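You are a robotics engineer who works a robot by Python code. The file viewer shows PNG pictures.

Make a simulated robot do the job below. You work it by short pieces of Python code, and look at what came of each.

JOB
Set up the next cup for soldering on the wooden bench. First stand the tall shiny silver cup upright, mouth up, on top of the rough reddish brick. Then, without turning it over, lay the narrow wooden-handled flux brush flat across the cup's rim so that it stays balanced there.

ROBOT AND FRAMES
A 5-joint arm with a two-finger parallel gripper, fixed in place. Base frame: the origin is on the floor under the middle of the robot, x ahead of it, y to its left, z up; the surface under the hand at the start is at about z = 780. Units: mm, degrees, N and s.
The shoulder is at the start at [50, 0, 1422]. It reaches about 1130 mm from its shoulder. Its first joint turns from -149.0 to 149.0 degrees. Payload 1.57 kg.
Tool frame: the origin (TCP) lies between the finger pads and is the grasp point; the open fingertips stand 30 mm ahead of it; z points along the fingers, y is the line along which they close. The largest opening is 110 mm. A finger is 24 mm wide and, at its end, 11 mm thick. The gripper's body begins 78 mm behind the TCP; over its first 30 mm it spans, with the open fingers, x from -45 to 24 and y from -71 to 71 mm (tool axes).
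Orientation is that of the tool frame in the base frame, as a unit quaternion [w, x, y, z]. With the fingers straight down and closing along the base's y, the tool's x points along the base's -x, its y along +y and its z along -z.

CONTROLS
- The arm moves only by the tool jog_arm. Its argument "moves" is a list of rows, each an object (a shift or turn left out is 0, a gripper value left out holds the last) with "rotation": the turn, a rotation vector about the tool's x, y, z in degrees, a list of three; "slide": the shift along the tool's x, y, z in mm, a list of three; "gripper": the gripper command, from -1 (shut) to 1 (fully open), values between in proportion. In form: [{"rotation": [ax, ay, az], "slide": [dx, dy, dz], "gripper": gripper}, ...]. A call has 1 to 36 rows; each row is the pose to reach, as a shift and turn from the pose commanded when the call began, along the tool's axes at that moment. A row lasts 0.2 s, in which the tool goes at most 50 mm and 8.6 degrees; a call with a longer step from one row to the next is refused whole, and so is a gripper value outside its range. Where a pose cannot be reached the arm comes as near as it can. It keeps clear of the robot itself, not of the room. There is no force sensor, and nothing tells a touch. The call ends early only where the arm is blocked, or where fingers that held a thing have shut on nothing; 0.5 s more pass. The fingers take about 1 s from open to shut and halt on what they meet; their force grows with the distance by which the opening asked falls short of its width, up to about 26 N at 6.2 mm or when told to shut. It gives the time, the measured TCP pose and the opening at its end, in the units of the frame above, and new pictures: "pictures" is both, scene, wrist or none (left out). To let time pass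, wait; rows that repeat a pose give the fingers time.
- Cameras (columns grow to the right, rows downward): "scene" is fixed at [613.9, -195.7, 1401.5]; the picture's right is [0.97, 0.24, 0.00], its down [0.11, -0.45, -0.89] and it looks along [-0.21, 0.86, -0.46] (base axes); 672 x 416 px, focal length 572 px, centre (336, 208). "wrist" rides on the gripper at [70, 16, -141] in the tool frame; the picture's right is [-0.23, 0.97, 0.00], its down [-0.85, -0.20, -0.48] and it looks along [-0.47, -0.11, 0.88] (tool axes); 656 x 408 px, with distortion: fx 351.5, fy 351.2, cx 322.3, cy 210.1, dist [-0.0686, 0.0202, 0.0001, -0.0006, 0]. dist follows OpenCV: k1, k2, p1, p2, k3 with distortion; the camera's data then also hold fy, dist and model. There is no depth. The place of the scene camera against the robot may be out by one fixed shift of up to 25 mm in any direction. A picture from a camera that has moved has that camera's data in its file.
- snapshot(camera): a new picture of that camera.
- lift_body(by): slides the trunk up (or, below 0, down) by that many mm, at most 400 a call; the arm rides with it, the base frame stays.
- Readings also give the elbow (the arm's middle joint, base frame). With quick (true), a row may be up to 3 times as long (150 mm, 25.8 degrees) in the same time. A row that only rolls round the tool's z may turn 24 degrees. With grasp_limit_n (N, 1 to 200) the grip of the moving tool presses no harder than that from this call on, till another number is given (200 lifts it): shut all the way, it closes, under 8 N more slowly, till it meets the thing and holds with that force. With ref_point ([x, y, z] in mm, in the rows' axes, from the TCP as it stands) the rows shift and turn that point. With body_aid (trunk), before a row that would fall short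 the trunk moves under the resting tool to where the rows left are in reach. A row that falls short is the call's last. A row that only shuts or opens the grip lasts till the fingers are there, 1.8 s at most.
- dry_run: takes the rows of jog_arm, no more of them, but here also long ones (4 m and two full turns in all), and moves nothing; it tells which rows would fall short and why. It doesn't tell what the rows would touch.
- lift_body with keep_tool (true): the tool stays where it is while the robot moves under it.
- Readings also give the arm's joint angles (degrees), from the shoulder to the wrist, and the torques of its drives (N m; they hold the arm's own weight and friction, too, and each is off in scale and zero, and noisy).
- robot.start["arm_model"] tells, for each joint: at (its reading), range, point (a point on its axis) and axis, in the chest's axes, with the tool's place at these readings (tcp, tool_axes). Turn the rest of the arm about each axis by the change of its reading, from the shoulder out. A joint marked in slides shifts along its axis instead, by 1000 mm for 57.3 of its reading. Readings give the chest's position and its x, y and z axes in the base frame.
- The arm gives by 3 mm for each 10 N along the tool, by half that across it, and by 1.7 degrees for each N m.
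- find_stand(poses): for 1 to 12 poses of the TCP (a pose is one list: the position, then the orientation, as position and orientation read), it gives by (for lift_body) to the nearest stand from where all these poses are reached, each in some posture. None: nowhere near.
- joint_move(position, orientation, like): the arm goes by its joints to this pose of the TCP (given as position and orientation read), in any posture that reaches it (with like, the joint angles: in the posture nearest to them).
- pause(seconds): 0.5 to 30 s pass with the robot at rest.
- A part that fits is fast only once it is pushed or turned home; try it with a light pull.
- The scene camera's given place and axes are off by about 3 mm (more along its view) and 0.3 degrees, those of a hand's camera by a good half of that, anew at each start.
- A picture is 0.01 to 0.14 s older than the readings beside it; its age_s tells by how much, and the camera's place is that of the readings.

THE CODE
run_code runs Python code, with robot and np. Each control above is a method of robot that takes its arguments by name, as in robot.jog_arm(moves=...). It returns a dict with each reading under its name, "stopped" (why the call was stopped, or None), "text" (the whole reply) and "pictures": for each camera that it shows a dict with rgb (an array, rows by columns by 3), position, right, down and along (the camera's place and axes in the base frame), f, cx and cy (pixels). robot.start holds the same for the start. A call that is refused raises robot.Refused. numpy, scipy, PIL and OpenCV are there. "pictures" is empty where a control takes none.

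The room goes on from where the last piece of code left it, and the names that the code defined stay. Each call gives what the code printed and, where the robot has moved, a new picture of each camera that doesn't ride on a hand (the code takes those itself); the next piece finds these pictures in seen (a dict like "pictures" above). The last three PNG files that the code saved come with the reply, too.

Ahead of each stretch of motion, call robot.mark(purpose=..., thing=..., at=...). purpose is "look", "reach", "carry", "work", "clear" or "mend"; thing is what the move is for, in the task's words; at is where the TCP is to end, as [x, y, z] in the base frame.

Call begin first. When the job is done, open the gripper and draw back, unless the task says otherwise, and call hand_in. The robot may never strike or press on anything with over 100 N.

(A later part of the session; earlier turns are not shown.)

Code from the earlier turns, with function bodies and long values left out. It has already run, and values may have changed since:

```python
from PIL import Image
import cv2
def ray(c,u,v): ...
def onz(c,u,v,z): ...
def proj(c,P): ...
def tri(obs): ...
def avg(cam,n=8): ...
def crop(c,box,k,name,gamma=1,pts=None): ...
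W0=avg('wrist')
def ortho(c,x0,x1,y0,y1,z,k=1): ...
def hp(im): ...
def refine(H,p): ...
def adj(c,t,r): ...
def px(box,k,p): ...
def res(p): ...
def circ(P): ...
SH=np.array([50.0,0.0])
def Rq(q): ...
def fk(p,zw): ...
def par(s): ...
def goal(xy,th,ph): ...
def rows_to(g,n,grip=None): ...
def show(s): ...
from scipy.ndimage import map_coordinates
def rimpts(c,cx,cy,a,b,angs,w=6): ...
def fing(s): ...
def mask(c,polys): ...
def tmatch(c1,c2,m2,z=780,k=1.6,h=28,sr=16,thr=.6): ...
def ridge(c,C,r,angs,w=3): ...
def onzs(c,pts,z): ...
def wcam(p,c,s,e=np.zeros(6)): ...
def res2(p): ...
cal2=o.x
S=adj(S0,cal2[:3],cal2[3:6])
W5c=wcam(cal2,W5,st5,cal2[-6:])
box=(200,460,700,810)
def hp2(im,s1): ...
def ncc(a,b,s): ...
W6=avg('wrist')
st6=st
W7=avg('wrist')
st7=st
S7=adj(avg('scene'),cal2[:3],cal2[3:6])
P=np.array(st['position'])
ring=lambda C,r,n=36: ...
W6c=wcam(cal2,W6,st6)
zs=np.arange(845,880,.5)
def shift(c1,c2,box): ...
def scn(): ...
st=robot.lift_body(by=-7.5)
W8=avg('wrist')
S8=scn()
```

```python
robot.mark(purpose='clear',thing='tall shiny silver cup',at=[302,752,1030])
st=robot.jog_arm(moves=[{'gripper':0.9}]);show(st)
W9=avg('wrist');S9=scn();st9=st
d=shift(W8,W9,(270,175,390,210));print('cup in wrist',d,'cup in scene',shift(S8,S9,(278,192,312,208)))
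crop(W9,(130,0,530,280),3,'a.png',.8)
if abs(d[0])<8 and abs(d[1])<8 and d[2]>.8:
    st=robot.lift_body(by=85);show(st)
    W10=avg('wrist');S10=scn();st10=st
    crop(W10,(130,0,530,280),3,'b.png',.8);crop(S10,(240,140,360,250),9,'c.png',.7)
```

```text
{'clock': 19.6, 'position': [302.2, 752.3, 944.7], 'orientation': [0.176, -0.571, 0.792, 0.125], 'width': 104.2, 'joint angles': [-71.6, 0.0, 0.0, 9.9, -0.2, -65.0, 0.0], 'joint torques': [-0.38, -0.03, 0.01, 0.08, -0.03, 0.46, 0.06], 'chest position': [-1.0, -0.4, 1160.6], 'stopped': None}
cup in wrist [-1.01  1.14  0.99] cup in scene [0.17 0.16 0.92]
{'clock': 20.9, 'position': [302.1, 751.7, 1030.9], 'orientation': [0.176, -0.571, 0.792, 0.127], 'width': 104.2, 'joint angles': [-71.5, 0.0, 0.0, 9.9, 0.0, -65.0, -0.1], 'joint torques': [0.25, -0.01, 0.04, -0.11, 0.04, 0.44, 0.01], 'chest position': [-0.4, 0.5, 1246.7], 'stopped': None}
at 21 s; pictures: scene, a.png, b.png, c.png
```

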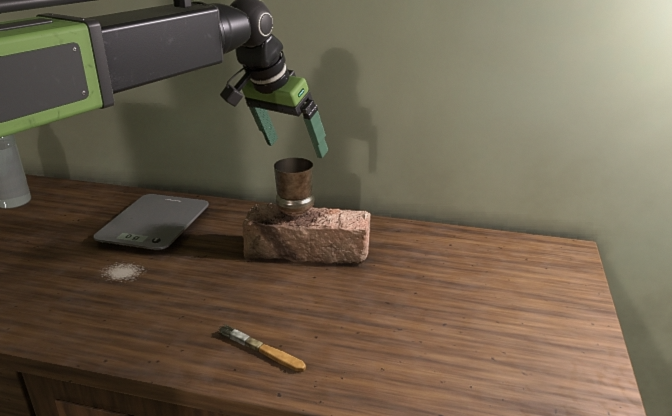

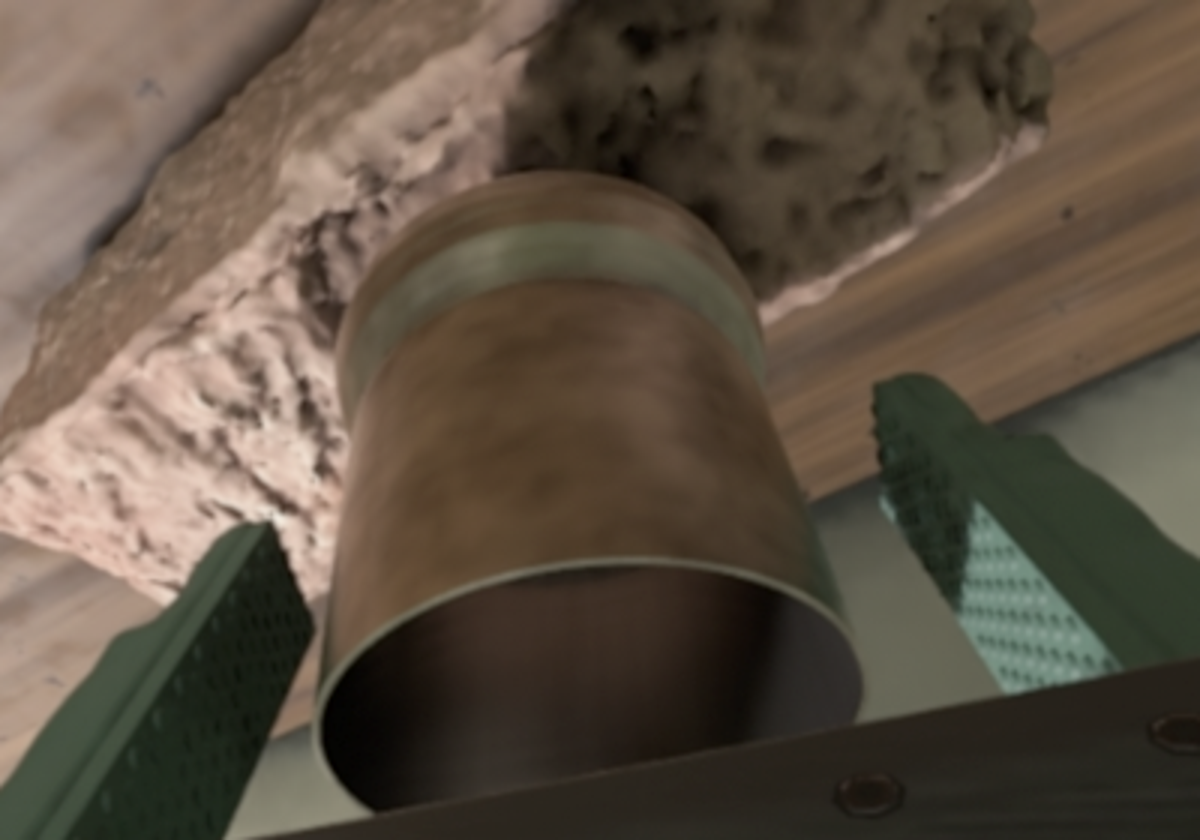

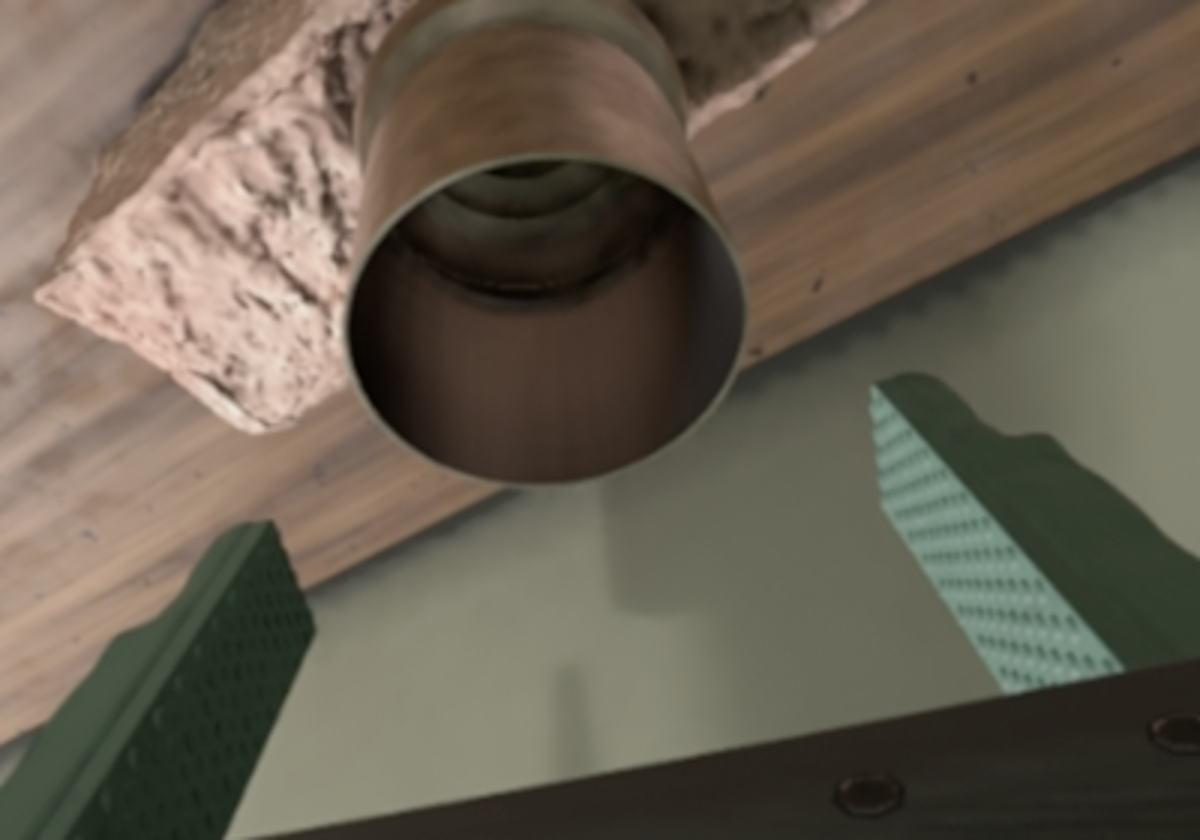

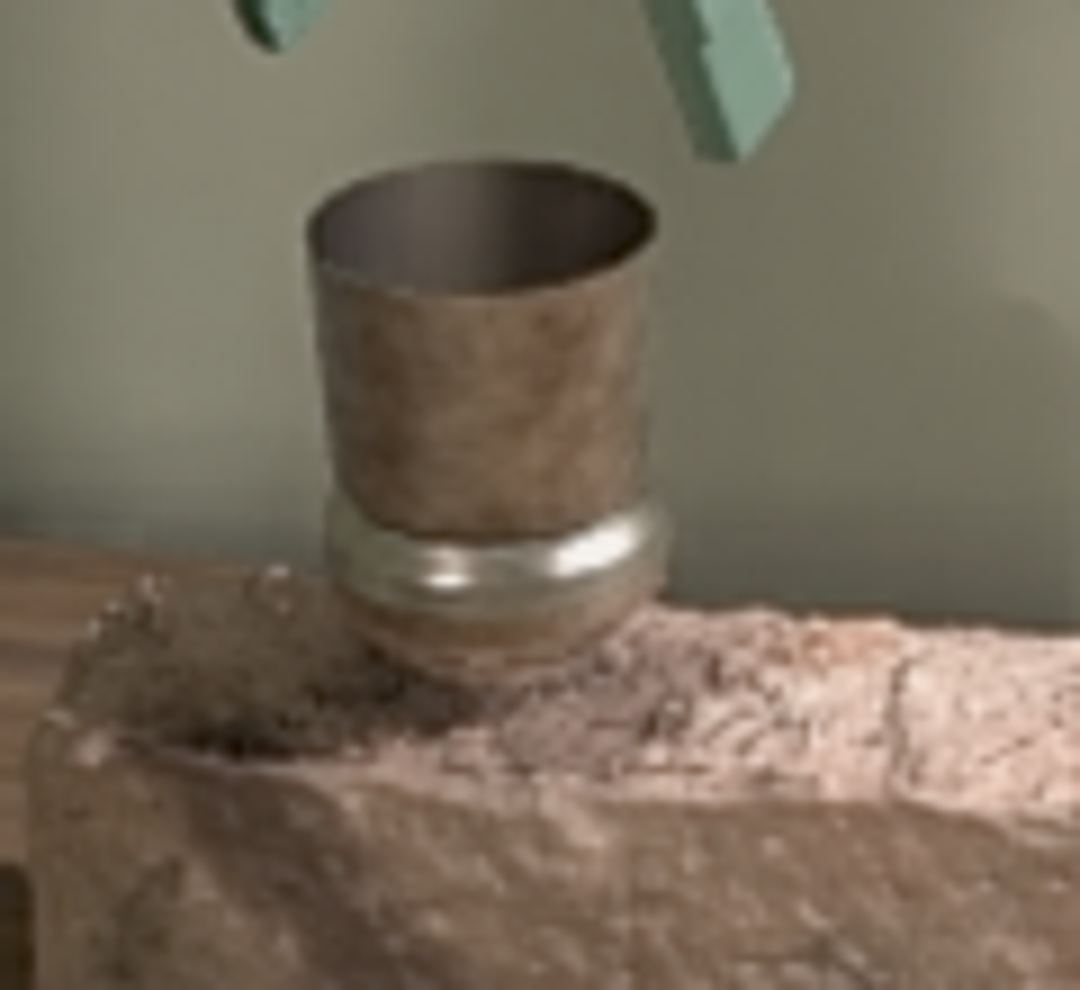

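```python
def edge_in(c,C,r,angs,w=4):
    g=np.log(c['rgb'].astype(float)[...,1]+10);out=[]
    for t in np.radians(angs):
        s=np.arange(-w,w,.05);q=proj(c,np.array(C)+np.outer(r+s,[np.cos(t),np.sin(t),0]));val=np.gradient(map_coordinates(np.exp(g),[q[:,1],q[:,0]],order=3));out.append(q[val.argmax()])
    return np.array(out)
W10c=wcam(cal2,W10,st10);e=edge_in(W10c,[302.5,753,971.5],36.7,np.arange(0,360,10))
rp=[px((240,140),9,p) for p in [(305,235),(340,188),(420,163),(500,159),(600,172),(658,215),(620,265),(550,291),(470,297),(380,288),(325,265)]]
for z in (968,970,972,974): print(z,circ(onzs(W10c,e,z)),circ(onzs(S10,rp,z)))
W0c=wcam(cal2,W0,robot.start,cal2[17:23])
Image.fromarray(np.r_[ortho(S10,230,440,405,510,789,5),ortho(W0c,230,440,405,510,789,5)]).save('a.png')
```

```text
968 (array([303.43, 754.25]), np.float64(37.13991759798246), np.float64(0.1512279241960986)) (array([299.4 , 759.28]), np.float64(37.3198449443424), np.float64(0.39824489406266494))
970 (array([302.74, 752.84]), np.float64(36.67884069133092), np.float64(0.14935049128846856)) (array([300.91, 754.85]), np.float64(37.14576593451693), np.float64(0.3963872744254153))
972 (array([302.06, 751.42]), np.float64(36.21776378471557), np.float64(0.14747305838086558)) (array([302.42, 750.41]), np.float64(36.97168692468301), np.float64(0.3945296547881641))
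974 (array([301.37, 750.01]), np.float64(35.756686878080856), np.float64(0.14559562547324534)) (array([303.93, 745.98]), np.float64(36.79760791485792), np.float64(0.39267203515092075))
at 21 s; pictures: a.png
```

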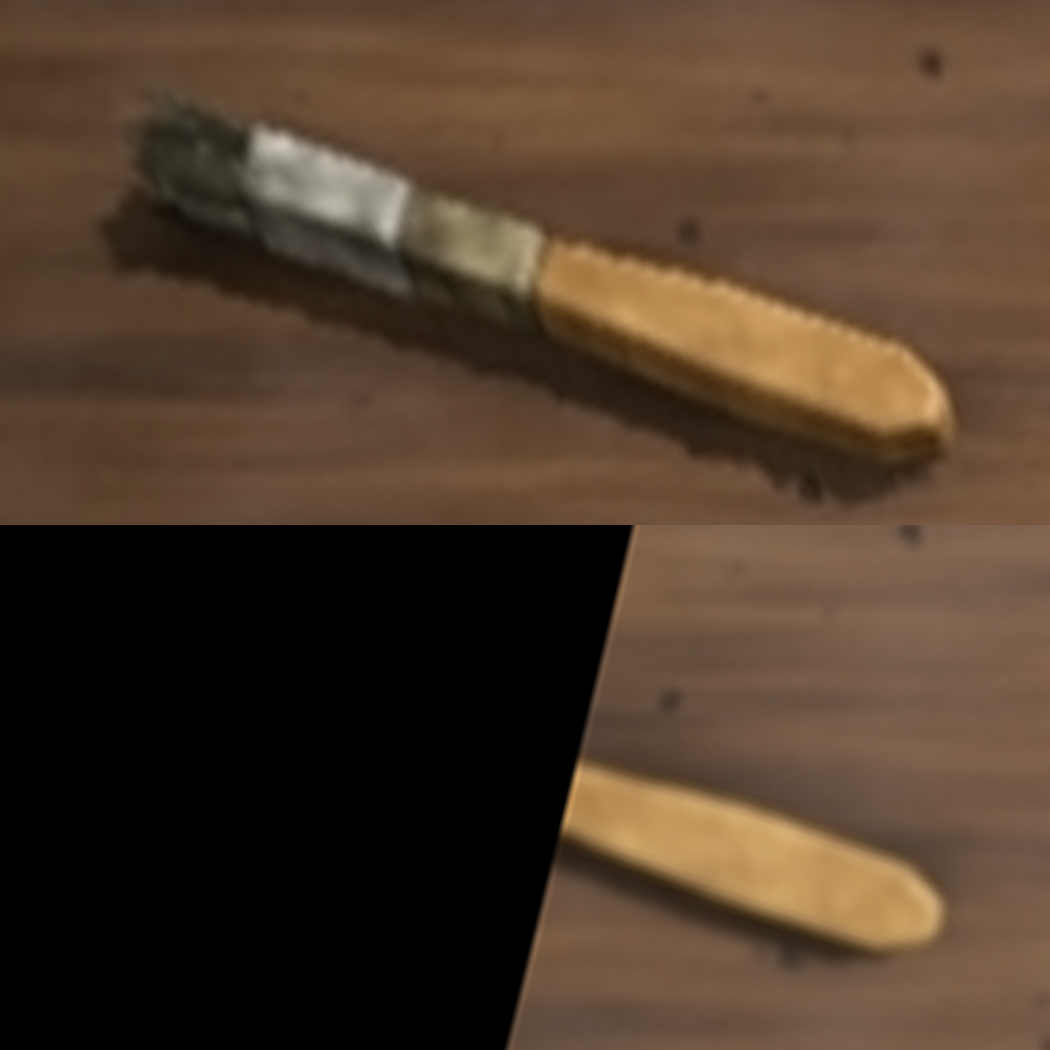

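```python
BC=np.array([336.,457.]);azb=np.degrees(np.arctan2(*(BC-SH)[::-1]))
rows=rows_to(goal(BC,0,azb+180-161.3),17)
for r in rows[5:]: r['gripper']=-0.2
d=robot.dry_run(moves=rows)['text'];print(d)
if 'every row' in d:
    robot.mark(purpose='reach',thing='flux brush',at=[336,457,812])
    st=robot.jog_arm(moves=rows);show(st)
    W11=avg('wrist');st11=st
    if st['stopped'] is None:
        st=robot.lift_body(by=838-st['position'][2]);show(st)
        W12=avg('wrist');st12=st;crop(W12,(0,0,656,408),2,'a.png')
        W11c=wcam(cal2,W11,st11);W12c=wcam(cal2,W12,st12)
        Image.fromarray(np.r_[ortho(W11c,230,440,405,510,789,5),ortho(W12c,230,440,405,510,789,5)]).save('b.png')
```

```text
every row is in reach
{'clock': 24.7, 'position': [336.4, 457.6, 1007.4], 'orientation': [0.0, 0.161, 0.987, 0.001], 'width': 43.7, 'joint angles': [-57.9, 0.0, 0.0, 1.1, 0.0, -89.9, 76.4], 'joint torques': [0.4, -0.03, 0.01, 0.61, 0.1, -0.07, 0.03], 'chest position': [-0.4, 0.4, 1246.3], 'stopped': None}
{'clock': 27.1, 'position': [336.6, 457.7, 837.5], 'orientation': [0.001, 0.16, 0.987, 0.0], 'width': 43.7, 'joint angles': [-58.0, 0.0, 0.0, 1.1, 0.0, -89.9, 76.4], 'joint torques': [-0.1, -0.04, 0.02, 0.31, 0.04, -0.01, 0.02], 'chest position': [-0.2, 0.5, 1075.2], 'stopped': None}
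at 27 s; pictures: scene, a.png, b.png
```

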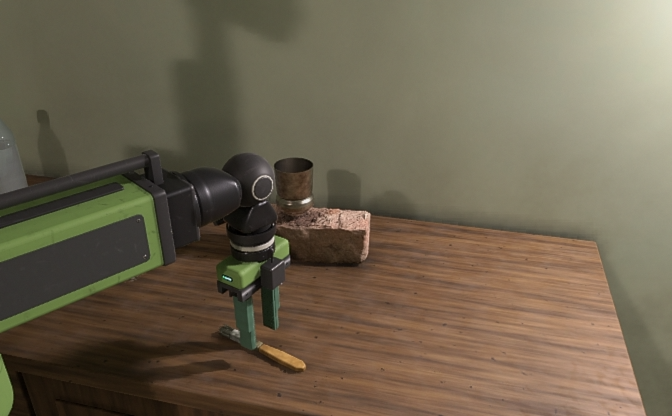

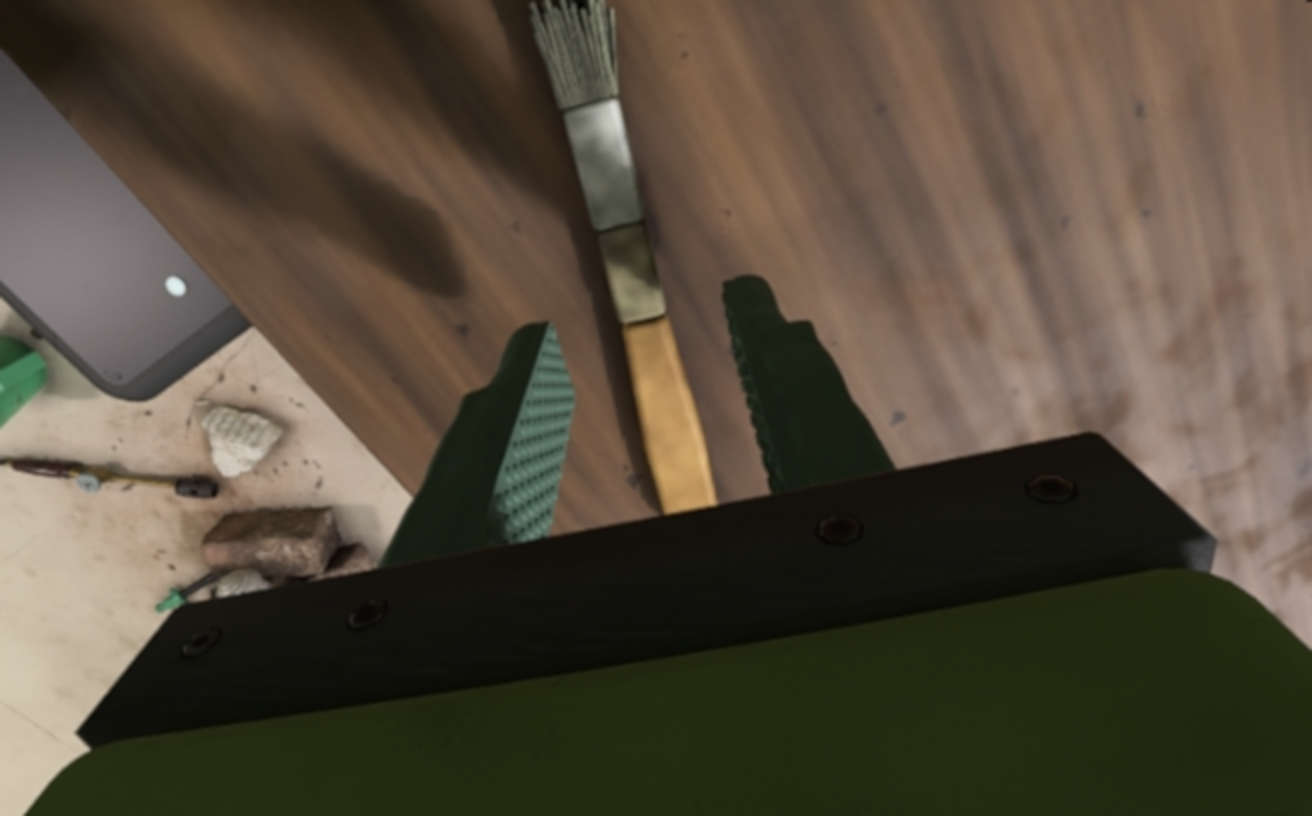

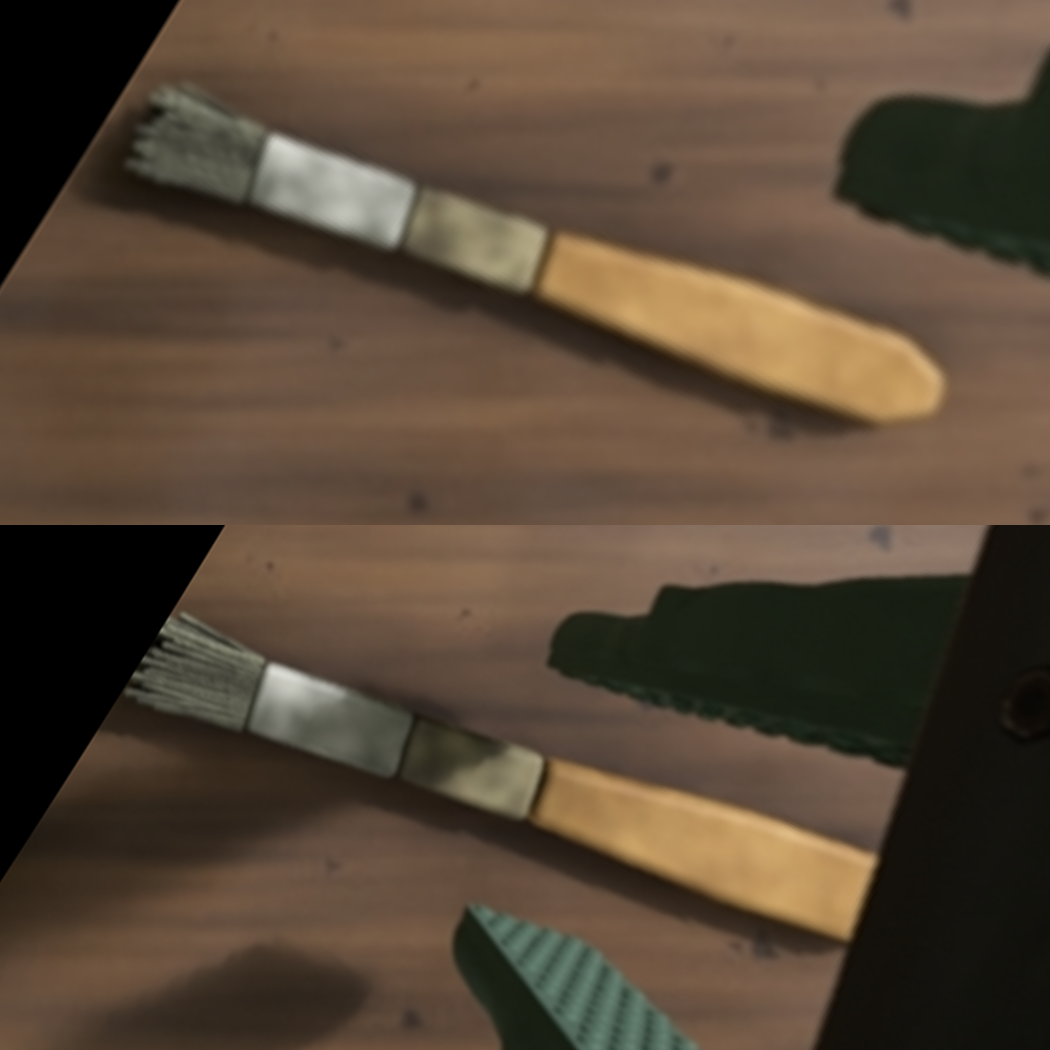

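```python
def op(c,p): return (c,*proj(c,[230+p[0]/5,510-p[1]/5,789])[0])
print('speck',tri([op(S10,(690,232)),op(W11c,(661,173))]))
print('speck',tri([op(S10,(931,63)),op(W11c,(901,7)),op(W12c,(880,13))]))
print('speck',tri([op(S10,(810,487)),op(W11c,(783,428)),op(W12c,(765,423))]))
print('speck',tri([(S10,*px((205,310),10,(299,598))),op(W11c,(418,502)),op(W12c,(411,495))]))
print('ferrule',tri([op(S10,(257,128)),op(W11c,(272,133)),op(W12c,(269,138))]))
print('ferrule',tri([op(S10,(411,183)),op(W11c,(417,186)),op(W12c,(414,191))]))
print('ferrule',tri([op(S10,(543,231)),op(W11c,(549,230)),op(W12c,(544,233))]))
print('handle',tri([op(S10,(882,428)),op(W11c,(880,417))]))
S12=scn();crop(S12,(205,290,325,385),10,'c.png',.7,proj(S12,fing(st)))
```

```text
speck (array([364.18, 474.61, 778.94]), [array([ 0.3, -0. ]), array([-0.4, -0.2])])
speck (array([413.18, 508.44, 779.18]), [array([0.2, 0.1]), array([-0.7, -0.3]), array([0.8, 0.2])])
speck (array([388.76, 422.12, 779.47]), [array([0.3, 0. ]), array([-0.7, -0.3]), array([0.6, 0.3])])
speck (array([314.24, 406.86, 779.09]), [array([0.2, 0. ]), array([-0.5, -0.1]), array([ 0.5, -0. ])])
ferrule (array([283.53, 482.7 , 790.89]), [array([ 0.7, -0.1]), array([-1.2, -0.4]), array([ 0.1, -0.5])])
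ferrule (array([312.88, 472.32, 789.95]), [array([0.1, 0. ]), array([-0.7, -0.1]), array([0.9, 0. ])])
ferrule (array([339.08, 463.62, 789.2 ]), [array([0.2, 0. ]), array([-0.7, -0.4]), array([0.6, 0.3])])
handle (array([406.19, 426.1 , 787.46]), [array([ 0.2, -0. ]), array([-0.3, -0.2])])
at 27 s; pictures: c.png
```

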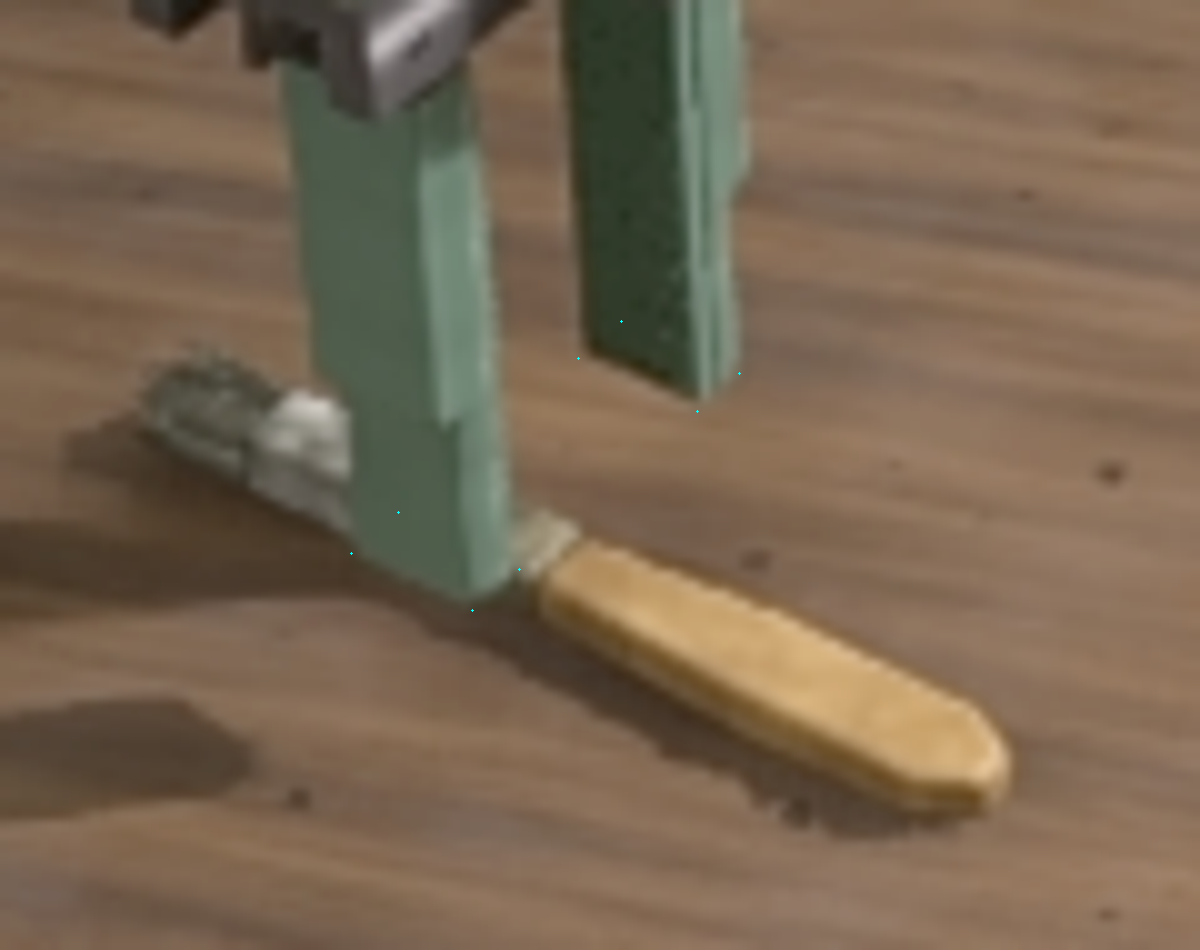

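```python
robot.mark(purpose='reach',thing='flux brush',at=[336.5,457.6,811.5])
st=robot.lift_body(by=-26.2);show(st)
W13=avg('wrist',4);st13=st
st=robot.jog_arm(moves=[{'gripper':-1}],grasp_limit_n=12);show(st)
W14=avg('wrist');st14=st;S14=scn()
crop(W13,(180,0,480,300),3,'a.png',.8);crop(W14,(180,0,480,300),3,'b.png',.8);crop(S14,(205,290,325,385),10,'c.png',.7)
```

```text
{'clock': 27.9, 'position': [336.4, 458.9, 810.9], 'orientation': [0.0, 0.16, 0.987, 0.0], 'width': 43.7, 'joint angles': [-58.0, 0.0, 0.0, 1.1, 0.0, -89.9, 76.4], 'joint torques': [-0.25, -0.01, 0.02, 0.3, 0.03, -0.03, 0.01], 'chest position': [0.1, -0.0, 1049.8], 'stopped': None}
{'clock': 30.0, 'position': [336.6, 458.5, 811.3], 'orientation': [0.001, 0.16, 0.987, 0.0], 'width': 13.8, 'joint angles': [-58.0, 0.0, 0.0, 1.1, -0.1, -89.9, 76.4], 'joint torques': [-0.17, -0.01, 0.04, -0.12, 0.04, -0.02, 0.01], 'chest position': [0.1, -0.0, 1050.2], 'stopped': None}
at 30 s; pictures: scene, a.png, b.png, c.png
```

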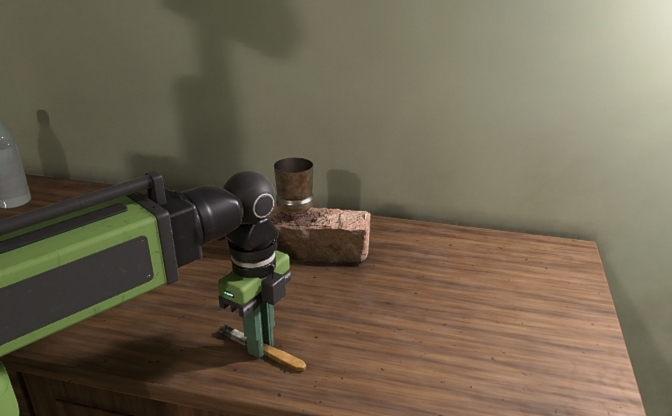

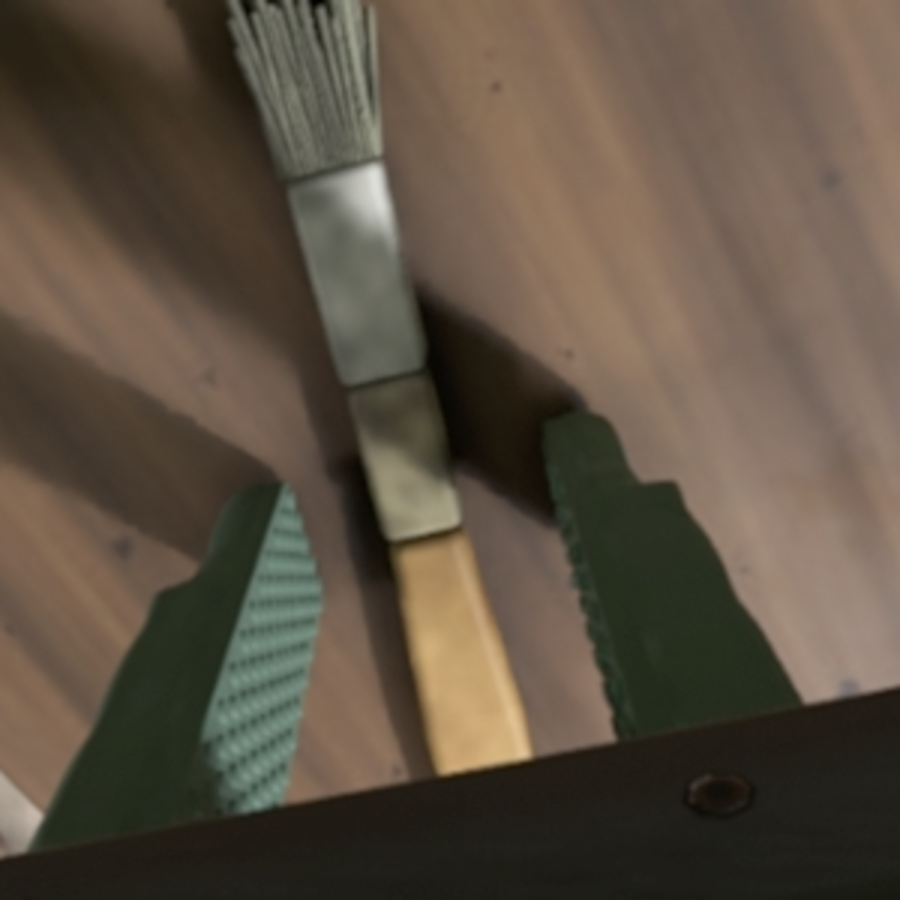

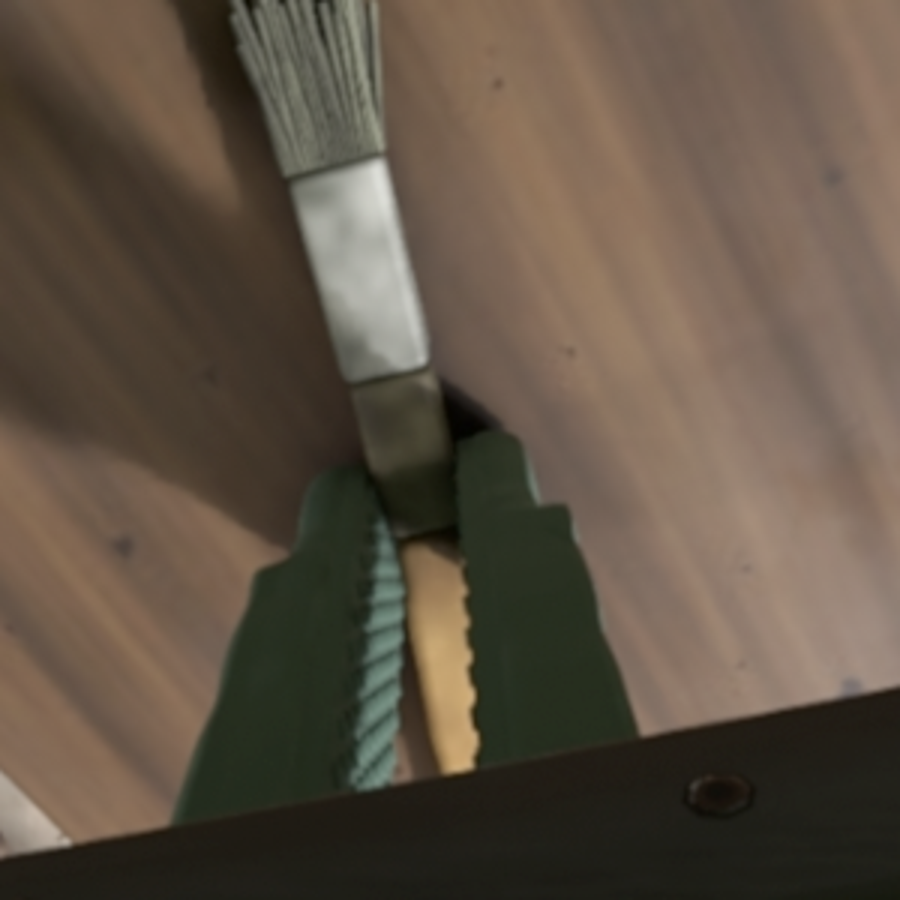

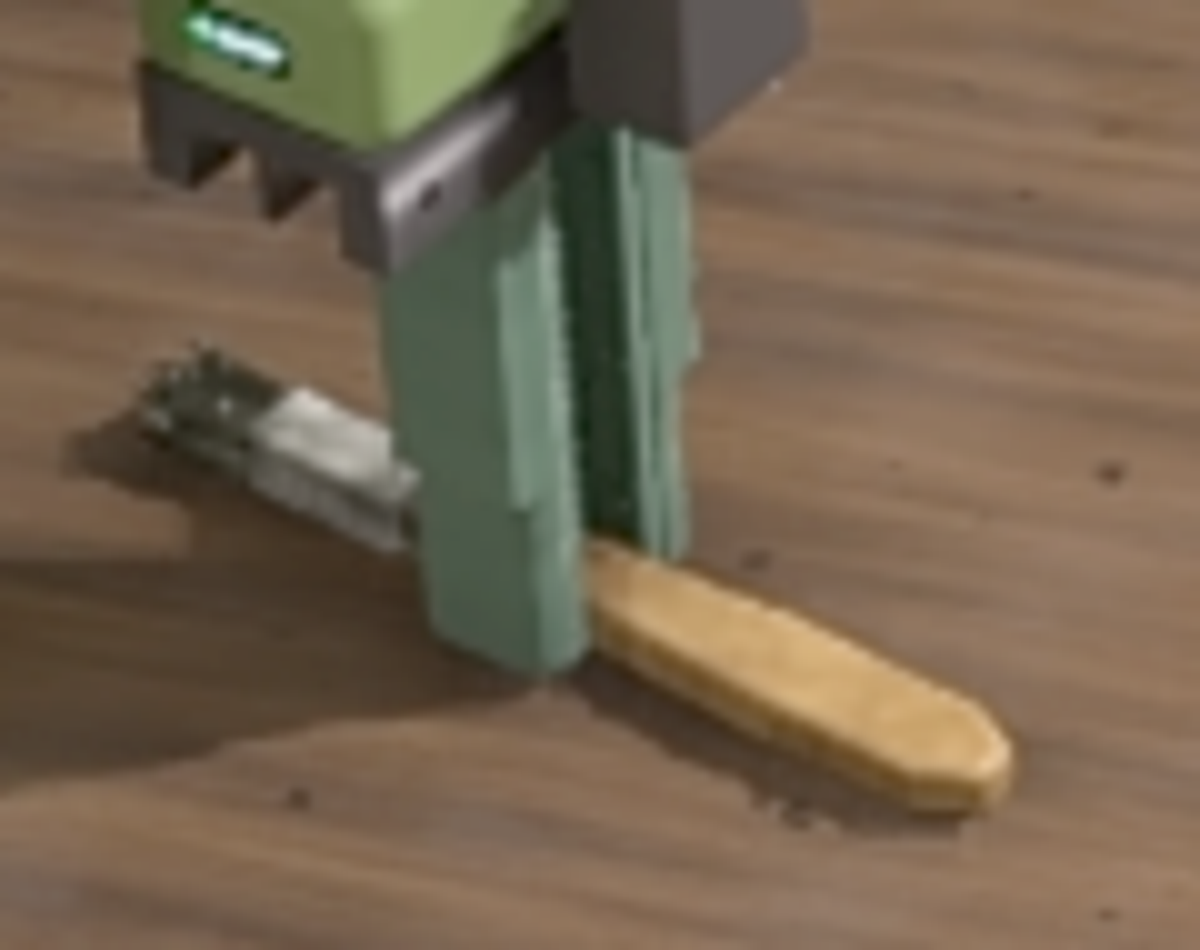

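```python
robot.mark(purpose='carry',thing='flux brush',at=[302.3,752.1,1003])
st=robot.lift_body(by=215);show(st)
W15=avg('wrist',4);d=shift(W14,W15,(262,15,320,75));print(d)
if st['width']>11 and abs(d[0])<2 and abs(d[1])<2:
    st=robot.jog_arm(moves=rows_to(goal([302.3,752.1],0,par(st)[0][3]),12));show(st)
W16=avg('wrist');st16=st;S16=scn();print(shift(W14,W16,(262,15,320,75)))
W16c=wcam(cal2,W16,st16)
crop(W16,(180,0,480,300),3,'b.png',.8,proj(W16c,ring([302.3,752.1,971.2],37.2)));crop(S16,(235,110,355,220),9,'c.png',.7)
```

```text
{'clock': 32.9, 'position': [335.6, 458.0, 1027.0], 'orientation': [0.0, 0.16, 0.987, 0.0], 'width': 13.9, 'joint angles': [-58.0, 0.0, 0.0, 1.1, 0.0, -89.9, 76.4], 'joint torques': [-0.29, -0.04, 0.04, -0.23, 0.03, 0.03, 0.02], 'chest position': [0.8, -0.6, 1265.8], 'stopped': None}
[0.33 0.01 0.88]
{'clock': 35.6, 'position': [303.9, 752.7, 1026.1], 'orientation': [0.001, 0.045, 0.999, 0.001], 'width': 13.9, 'joint angles': [-71.3, 0.0, 0.0, 15.6, 0.0, -89.8, 76.5], 'joint torques': [0.36, 0.0, 0.03, -0.24, 0.1, 0.09, -0.01], 'chest position': [0.8, -0.5, 1265.4], 'stopped': None}
[0.06 0.48 0.61]
at 36 s; pictures: scene, b.png, c.png
```

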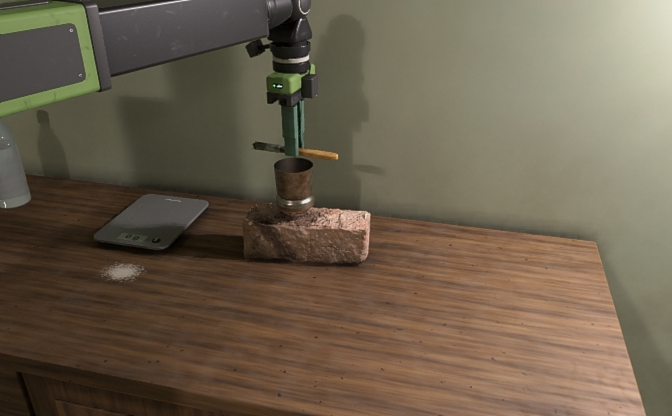

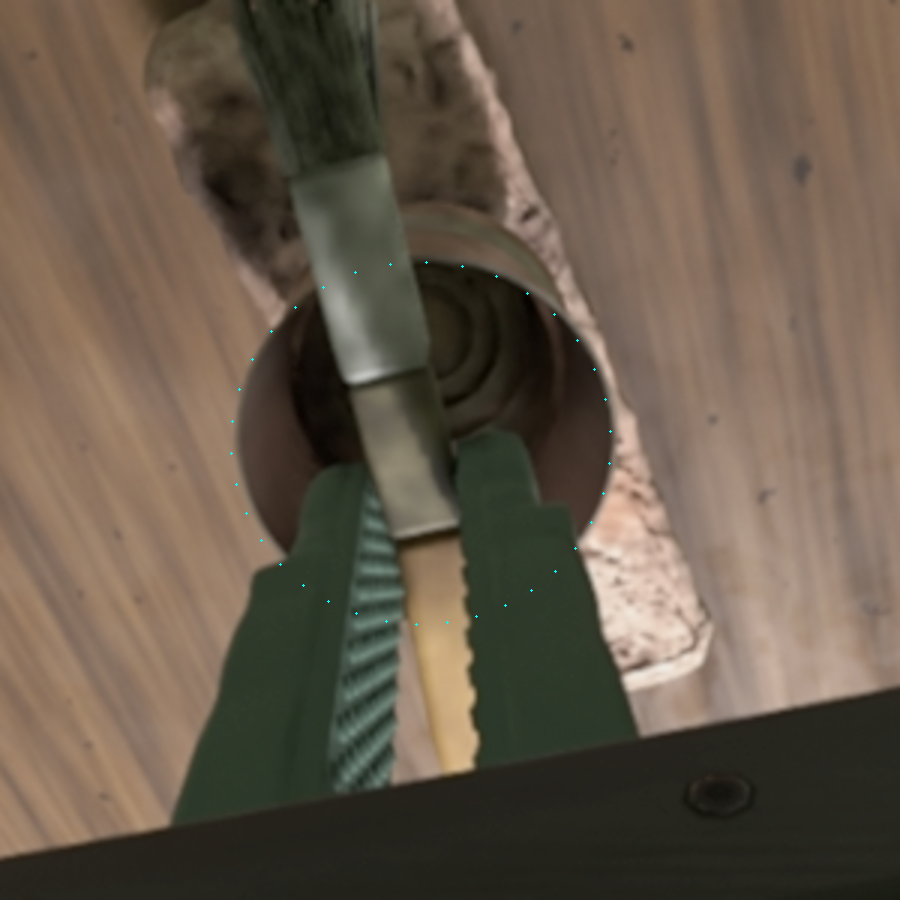

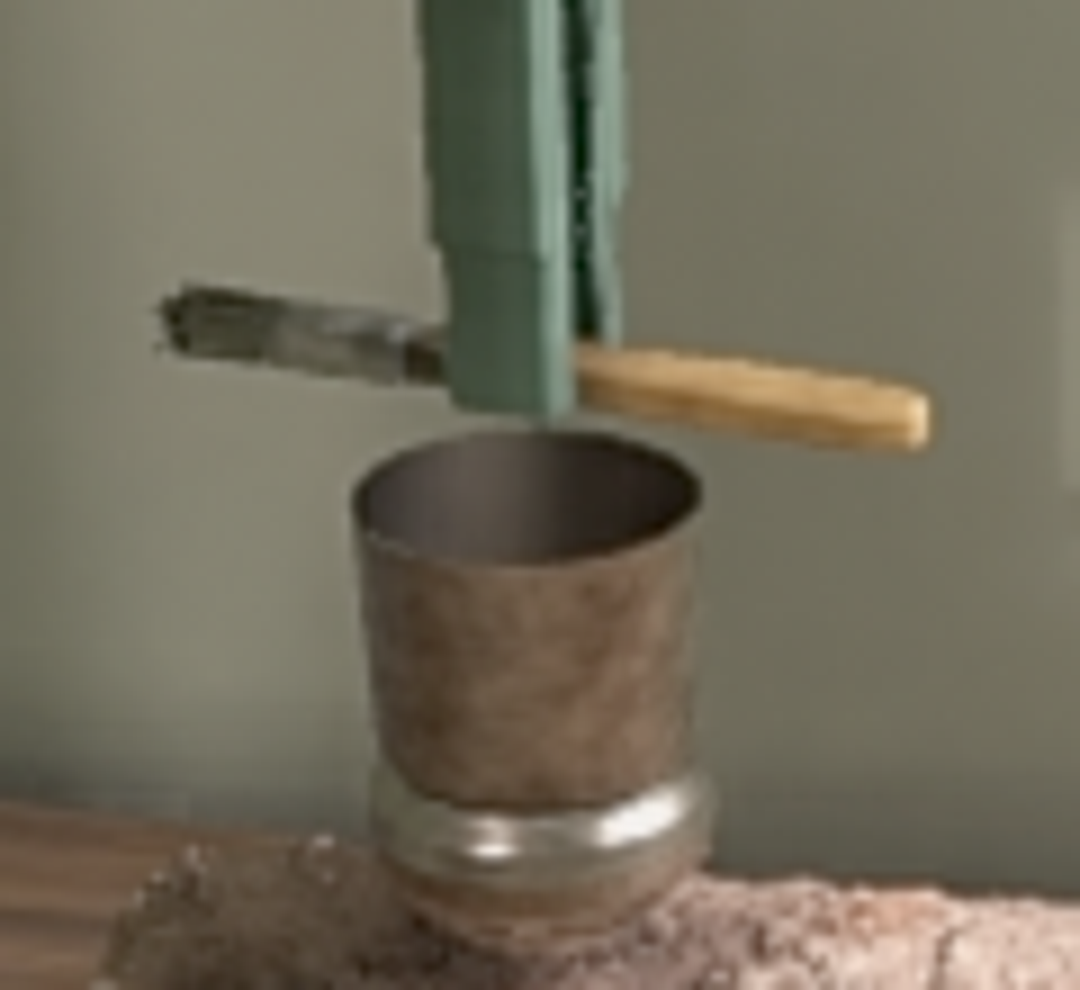

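```python
st=robot.lift_body(by=-23.3);show(st)
W17=avg('wrist');st17=st;S17=scn();W17c=wcam(cal2,W17,st17)
print('brush in hand',shift(W16,W17,(275,40,312,125)),'cup in scene',shift(S16,S17,(275,175,316,208)))
crop(W17,(180,0,480,300),3,'b.png',.8,proj(W17c,ring([302.3,752.1,971.2],37.2)));crop(S17,(245,130,345,220),11,'c.png',.7)
```

```text
{'clock': 36.5, 'position': [303.7, 751.3, 1003.2], 'orientation': [0.001, 0.045, 0.999, 0.001], 'width': 13.8, 'joint angles': [-71.3, 0.0, 0.0, 15.6, 0.0, -89.8, 76.5], 'joint torques': [-0.33, -0.03, -0.01, -0.03, 0.09, 0.09, 0.02], 'chest position': [-0.3, 0.2, 1241.2], 'stopped': None}
brush in hand [0.11 0.64 0.98] cup in scene [0.04 0.01 1.  ]
at 36 s; pictures: scene, b.png, c.png
```

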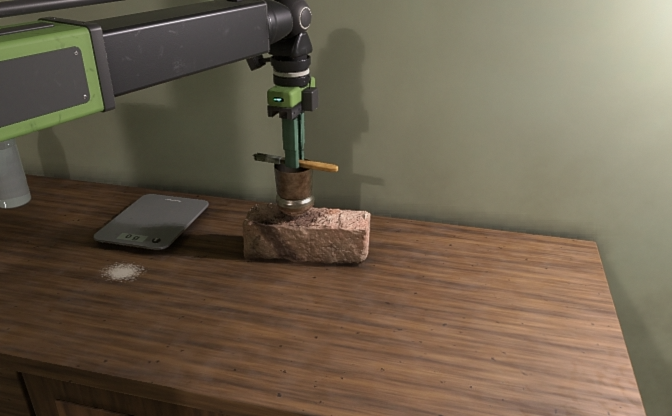

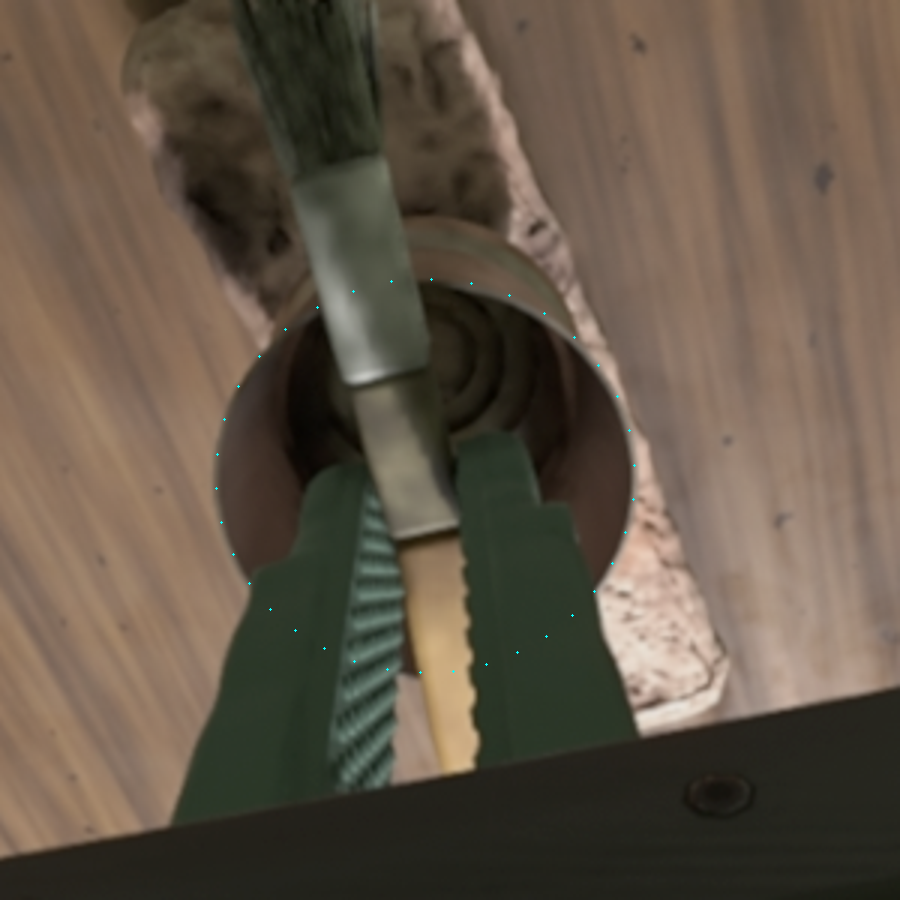

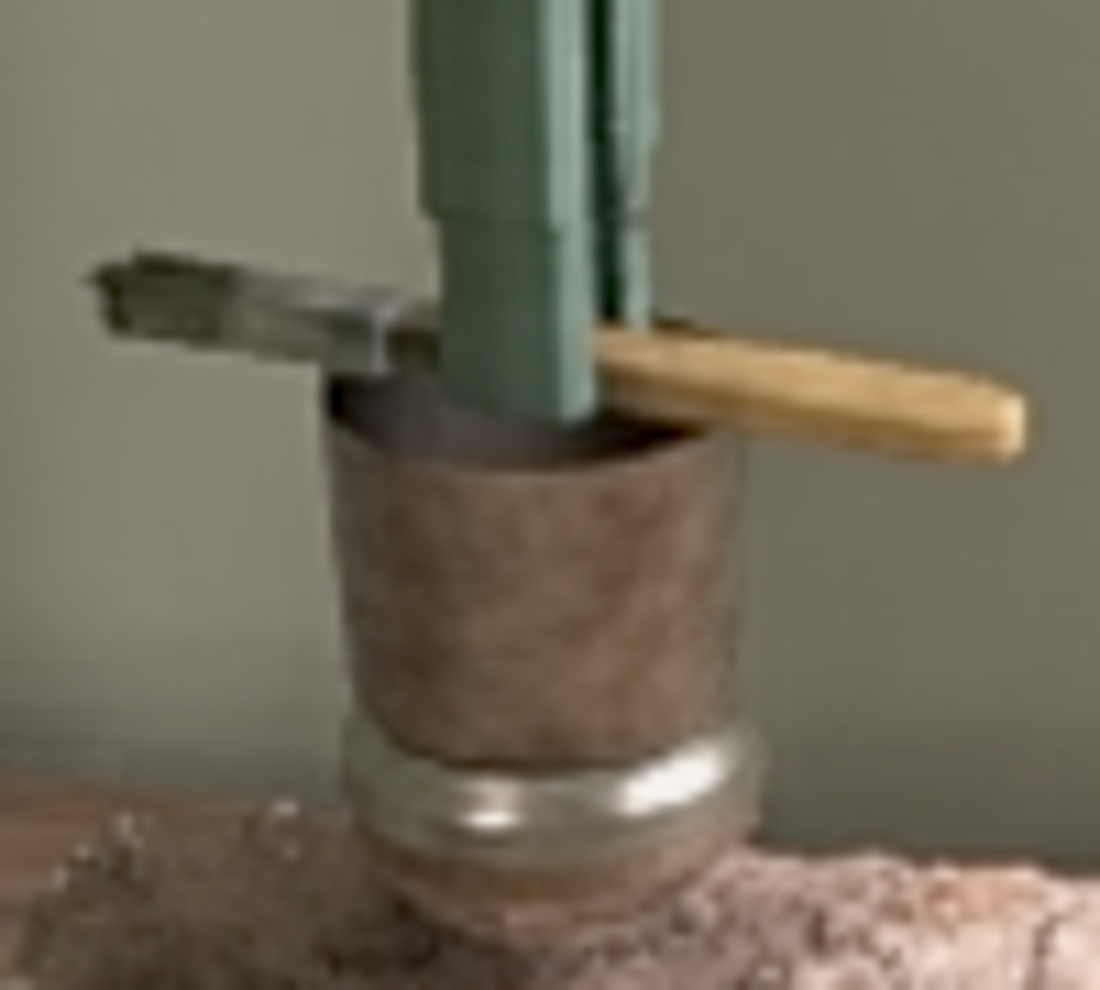

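```python
robot.mark(purpose='clear',thing='flux brush',at=[303,752,1075])
st=robot.jog_arm(moves=[{'gripper':-0.4}]);show(st)
W18=avg('wrist');S18=scn()
print('brush',shift(W17,W18,(275,40,312,125)),'cup in scene',shift(S17,S18,(275,175,316,208)),'handle',shift(S17,S18,(312,158,342,176)))
crop(W18,(180,0,480,300),3,'b.png',.8);crop(S18,(245,130,345,220),11,'c.png',.7)
```

```text
{'clock': 37.0, 'position': [303.7, 751.7, 1003.3], 'orientation': [0.0, 0.046, 0.999, 0.0], 'width': 33.1, 'joint angles': [-71.3, 0.0, 0.0, 15.7, -0.1, -89.9, 76.5], 'joint torques': [0.49, -0.04, 0.05, 0.13, 0.12, 0.09, -0.01], 'chest position': [-0.2, 0.5, 1241.5], 'stopped': None}
brush [ 1.25 -0.78  0.74] cup in scene [ 0.02 -0.02  1.  ] handle [ 0.02 -0.03  1.  ]
at 37 s; pictures: scene, b.png, c.png
```

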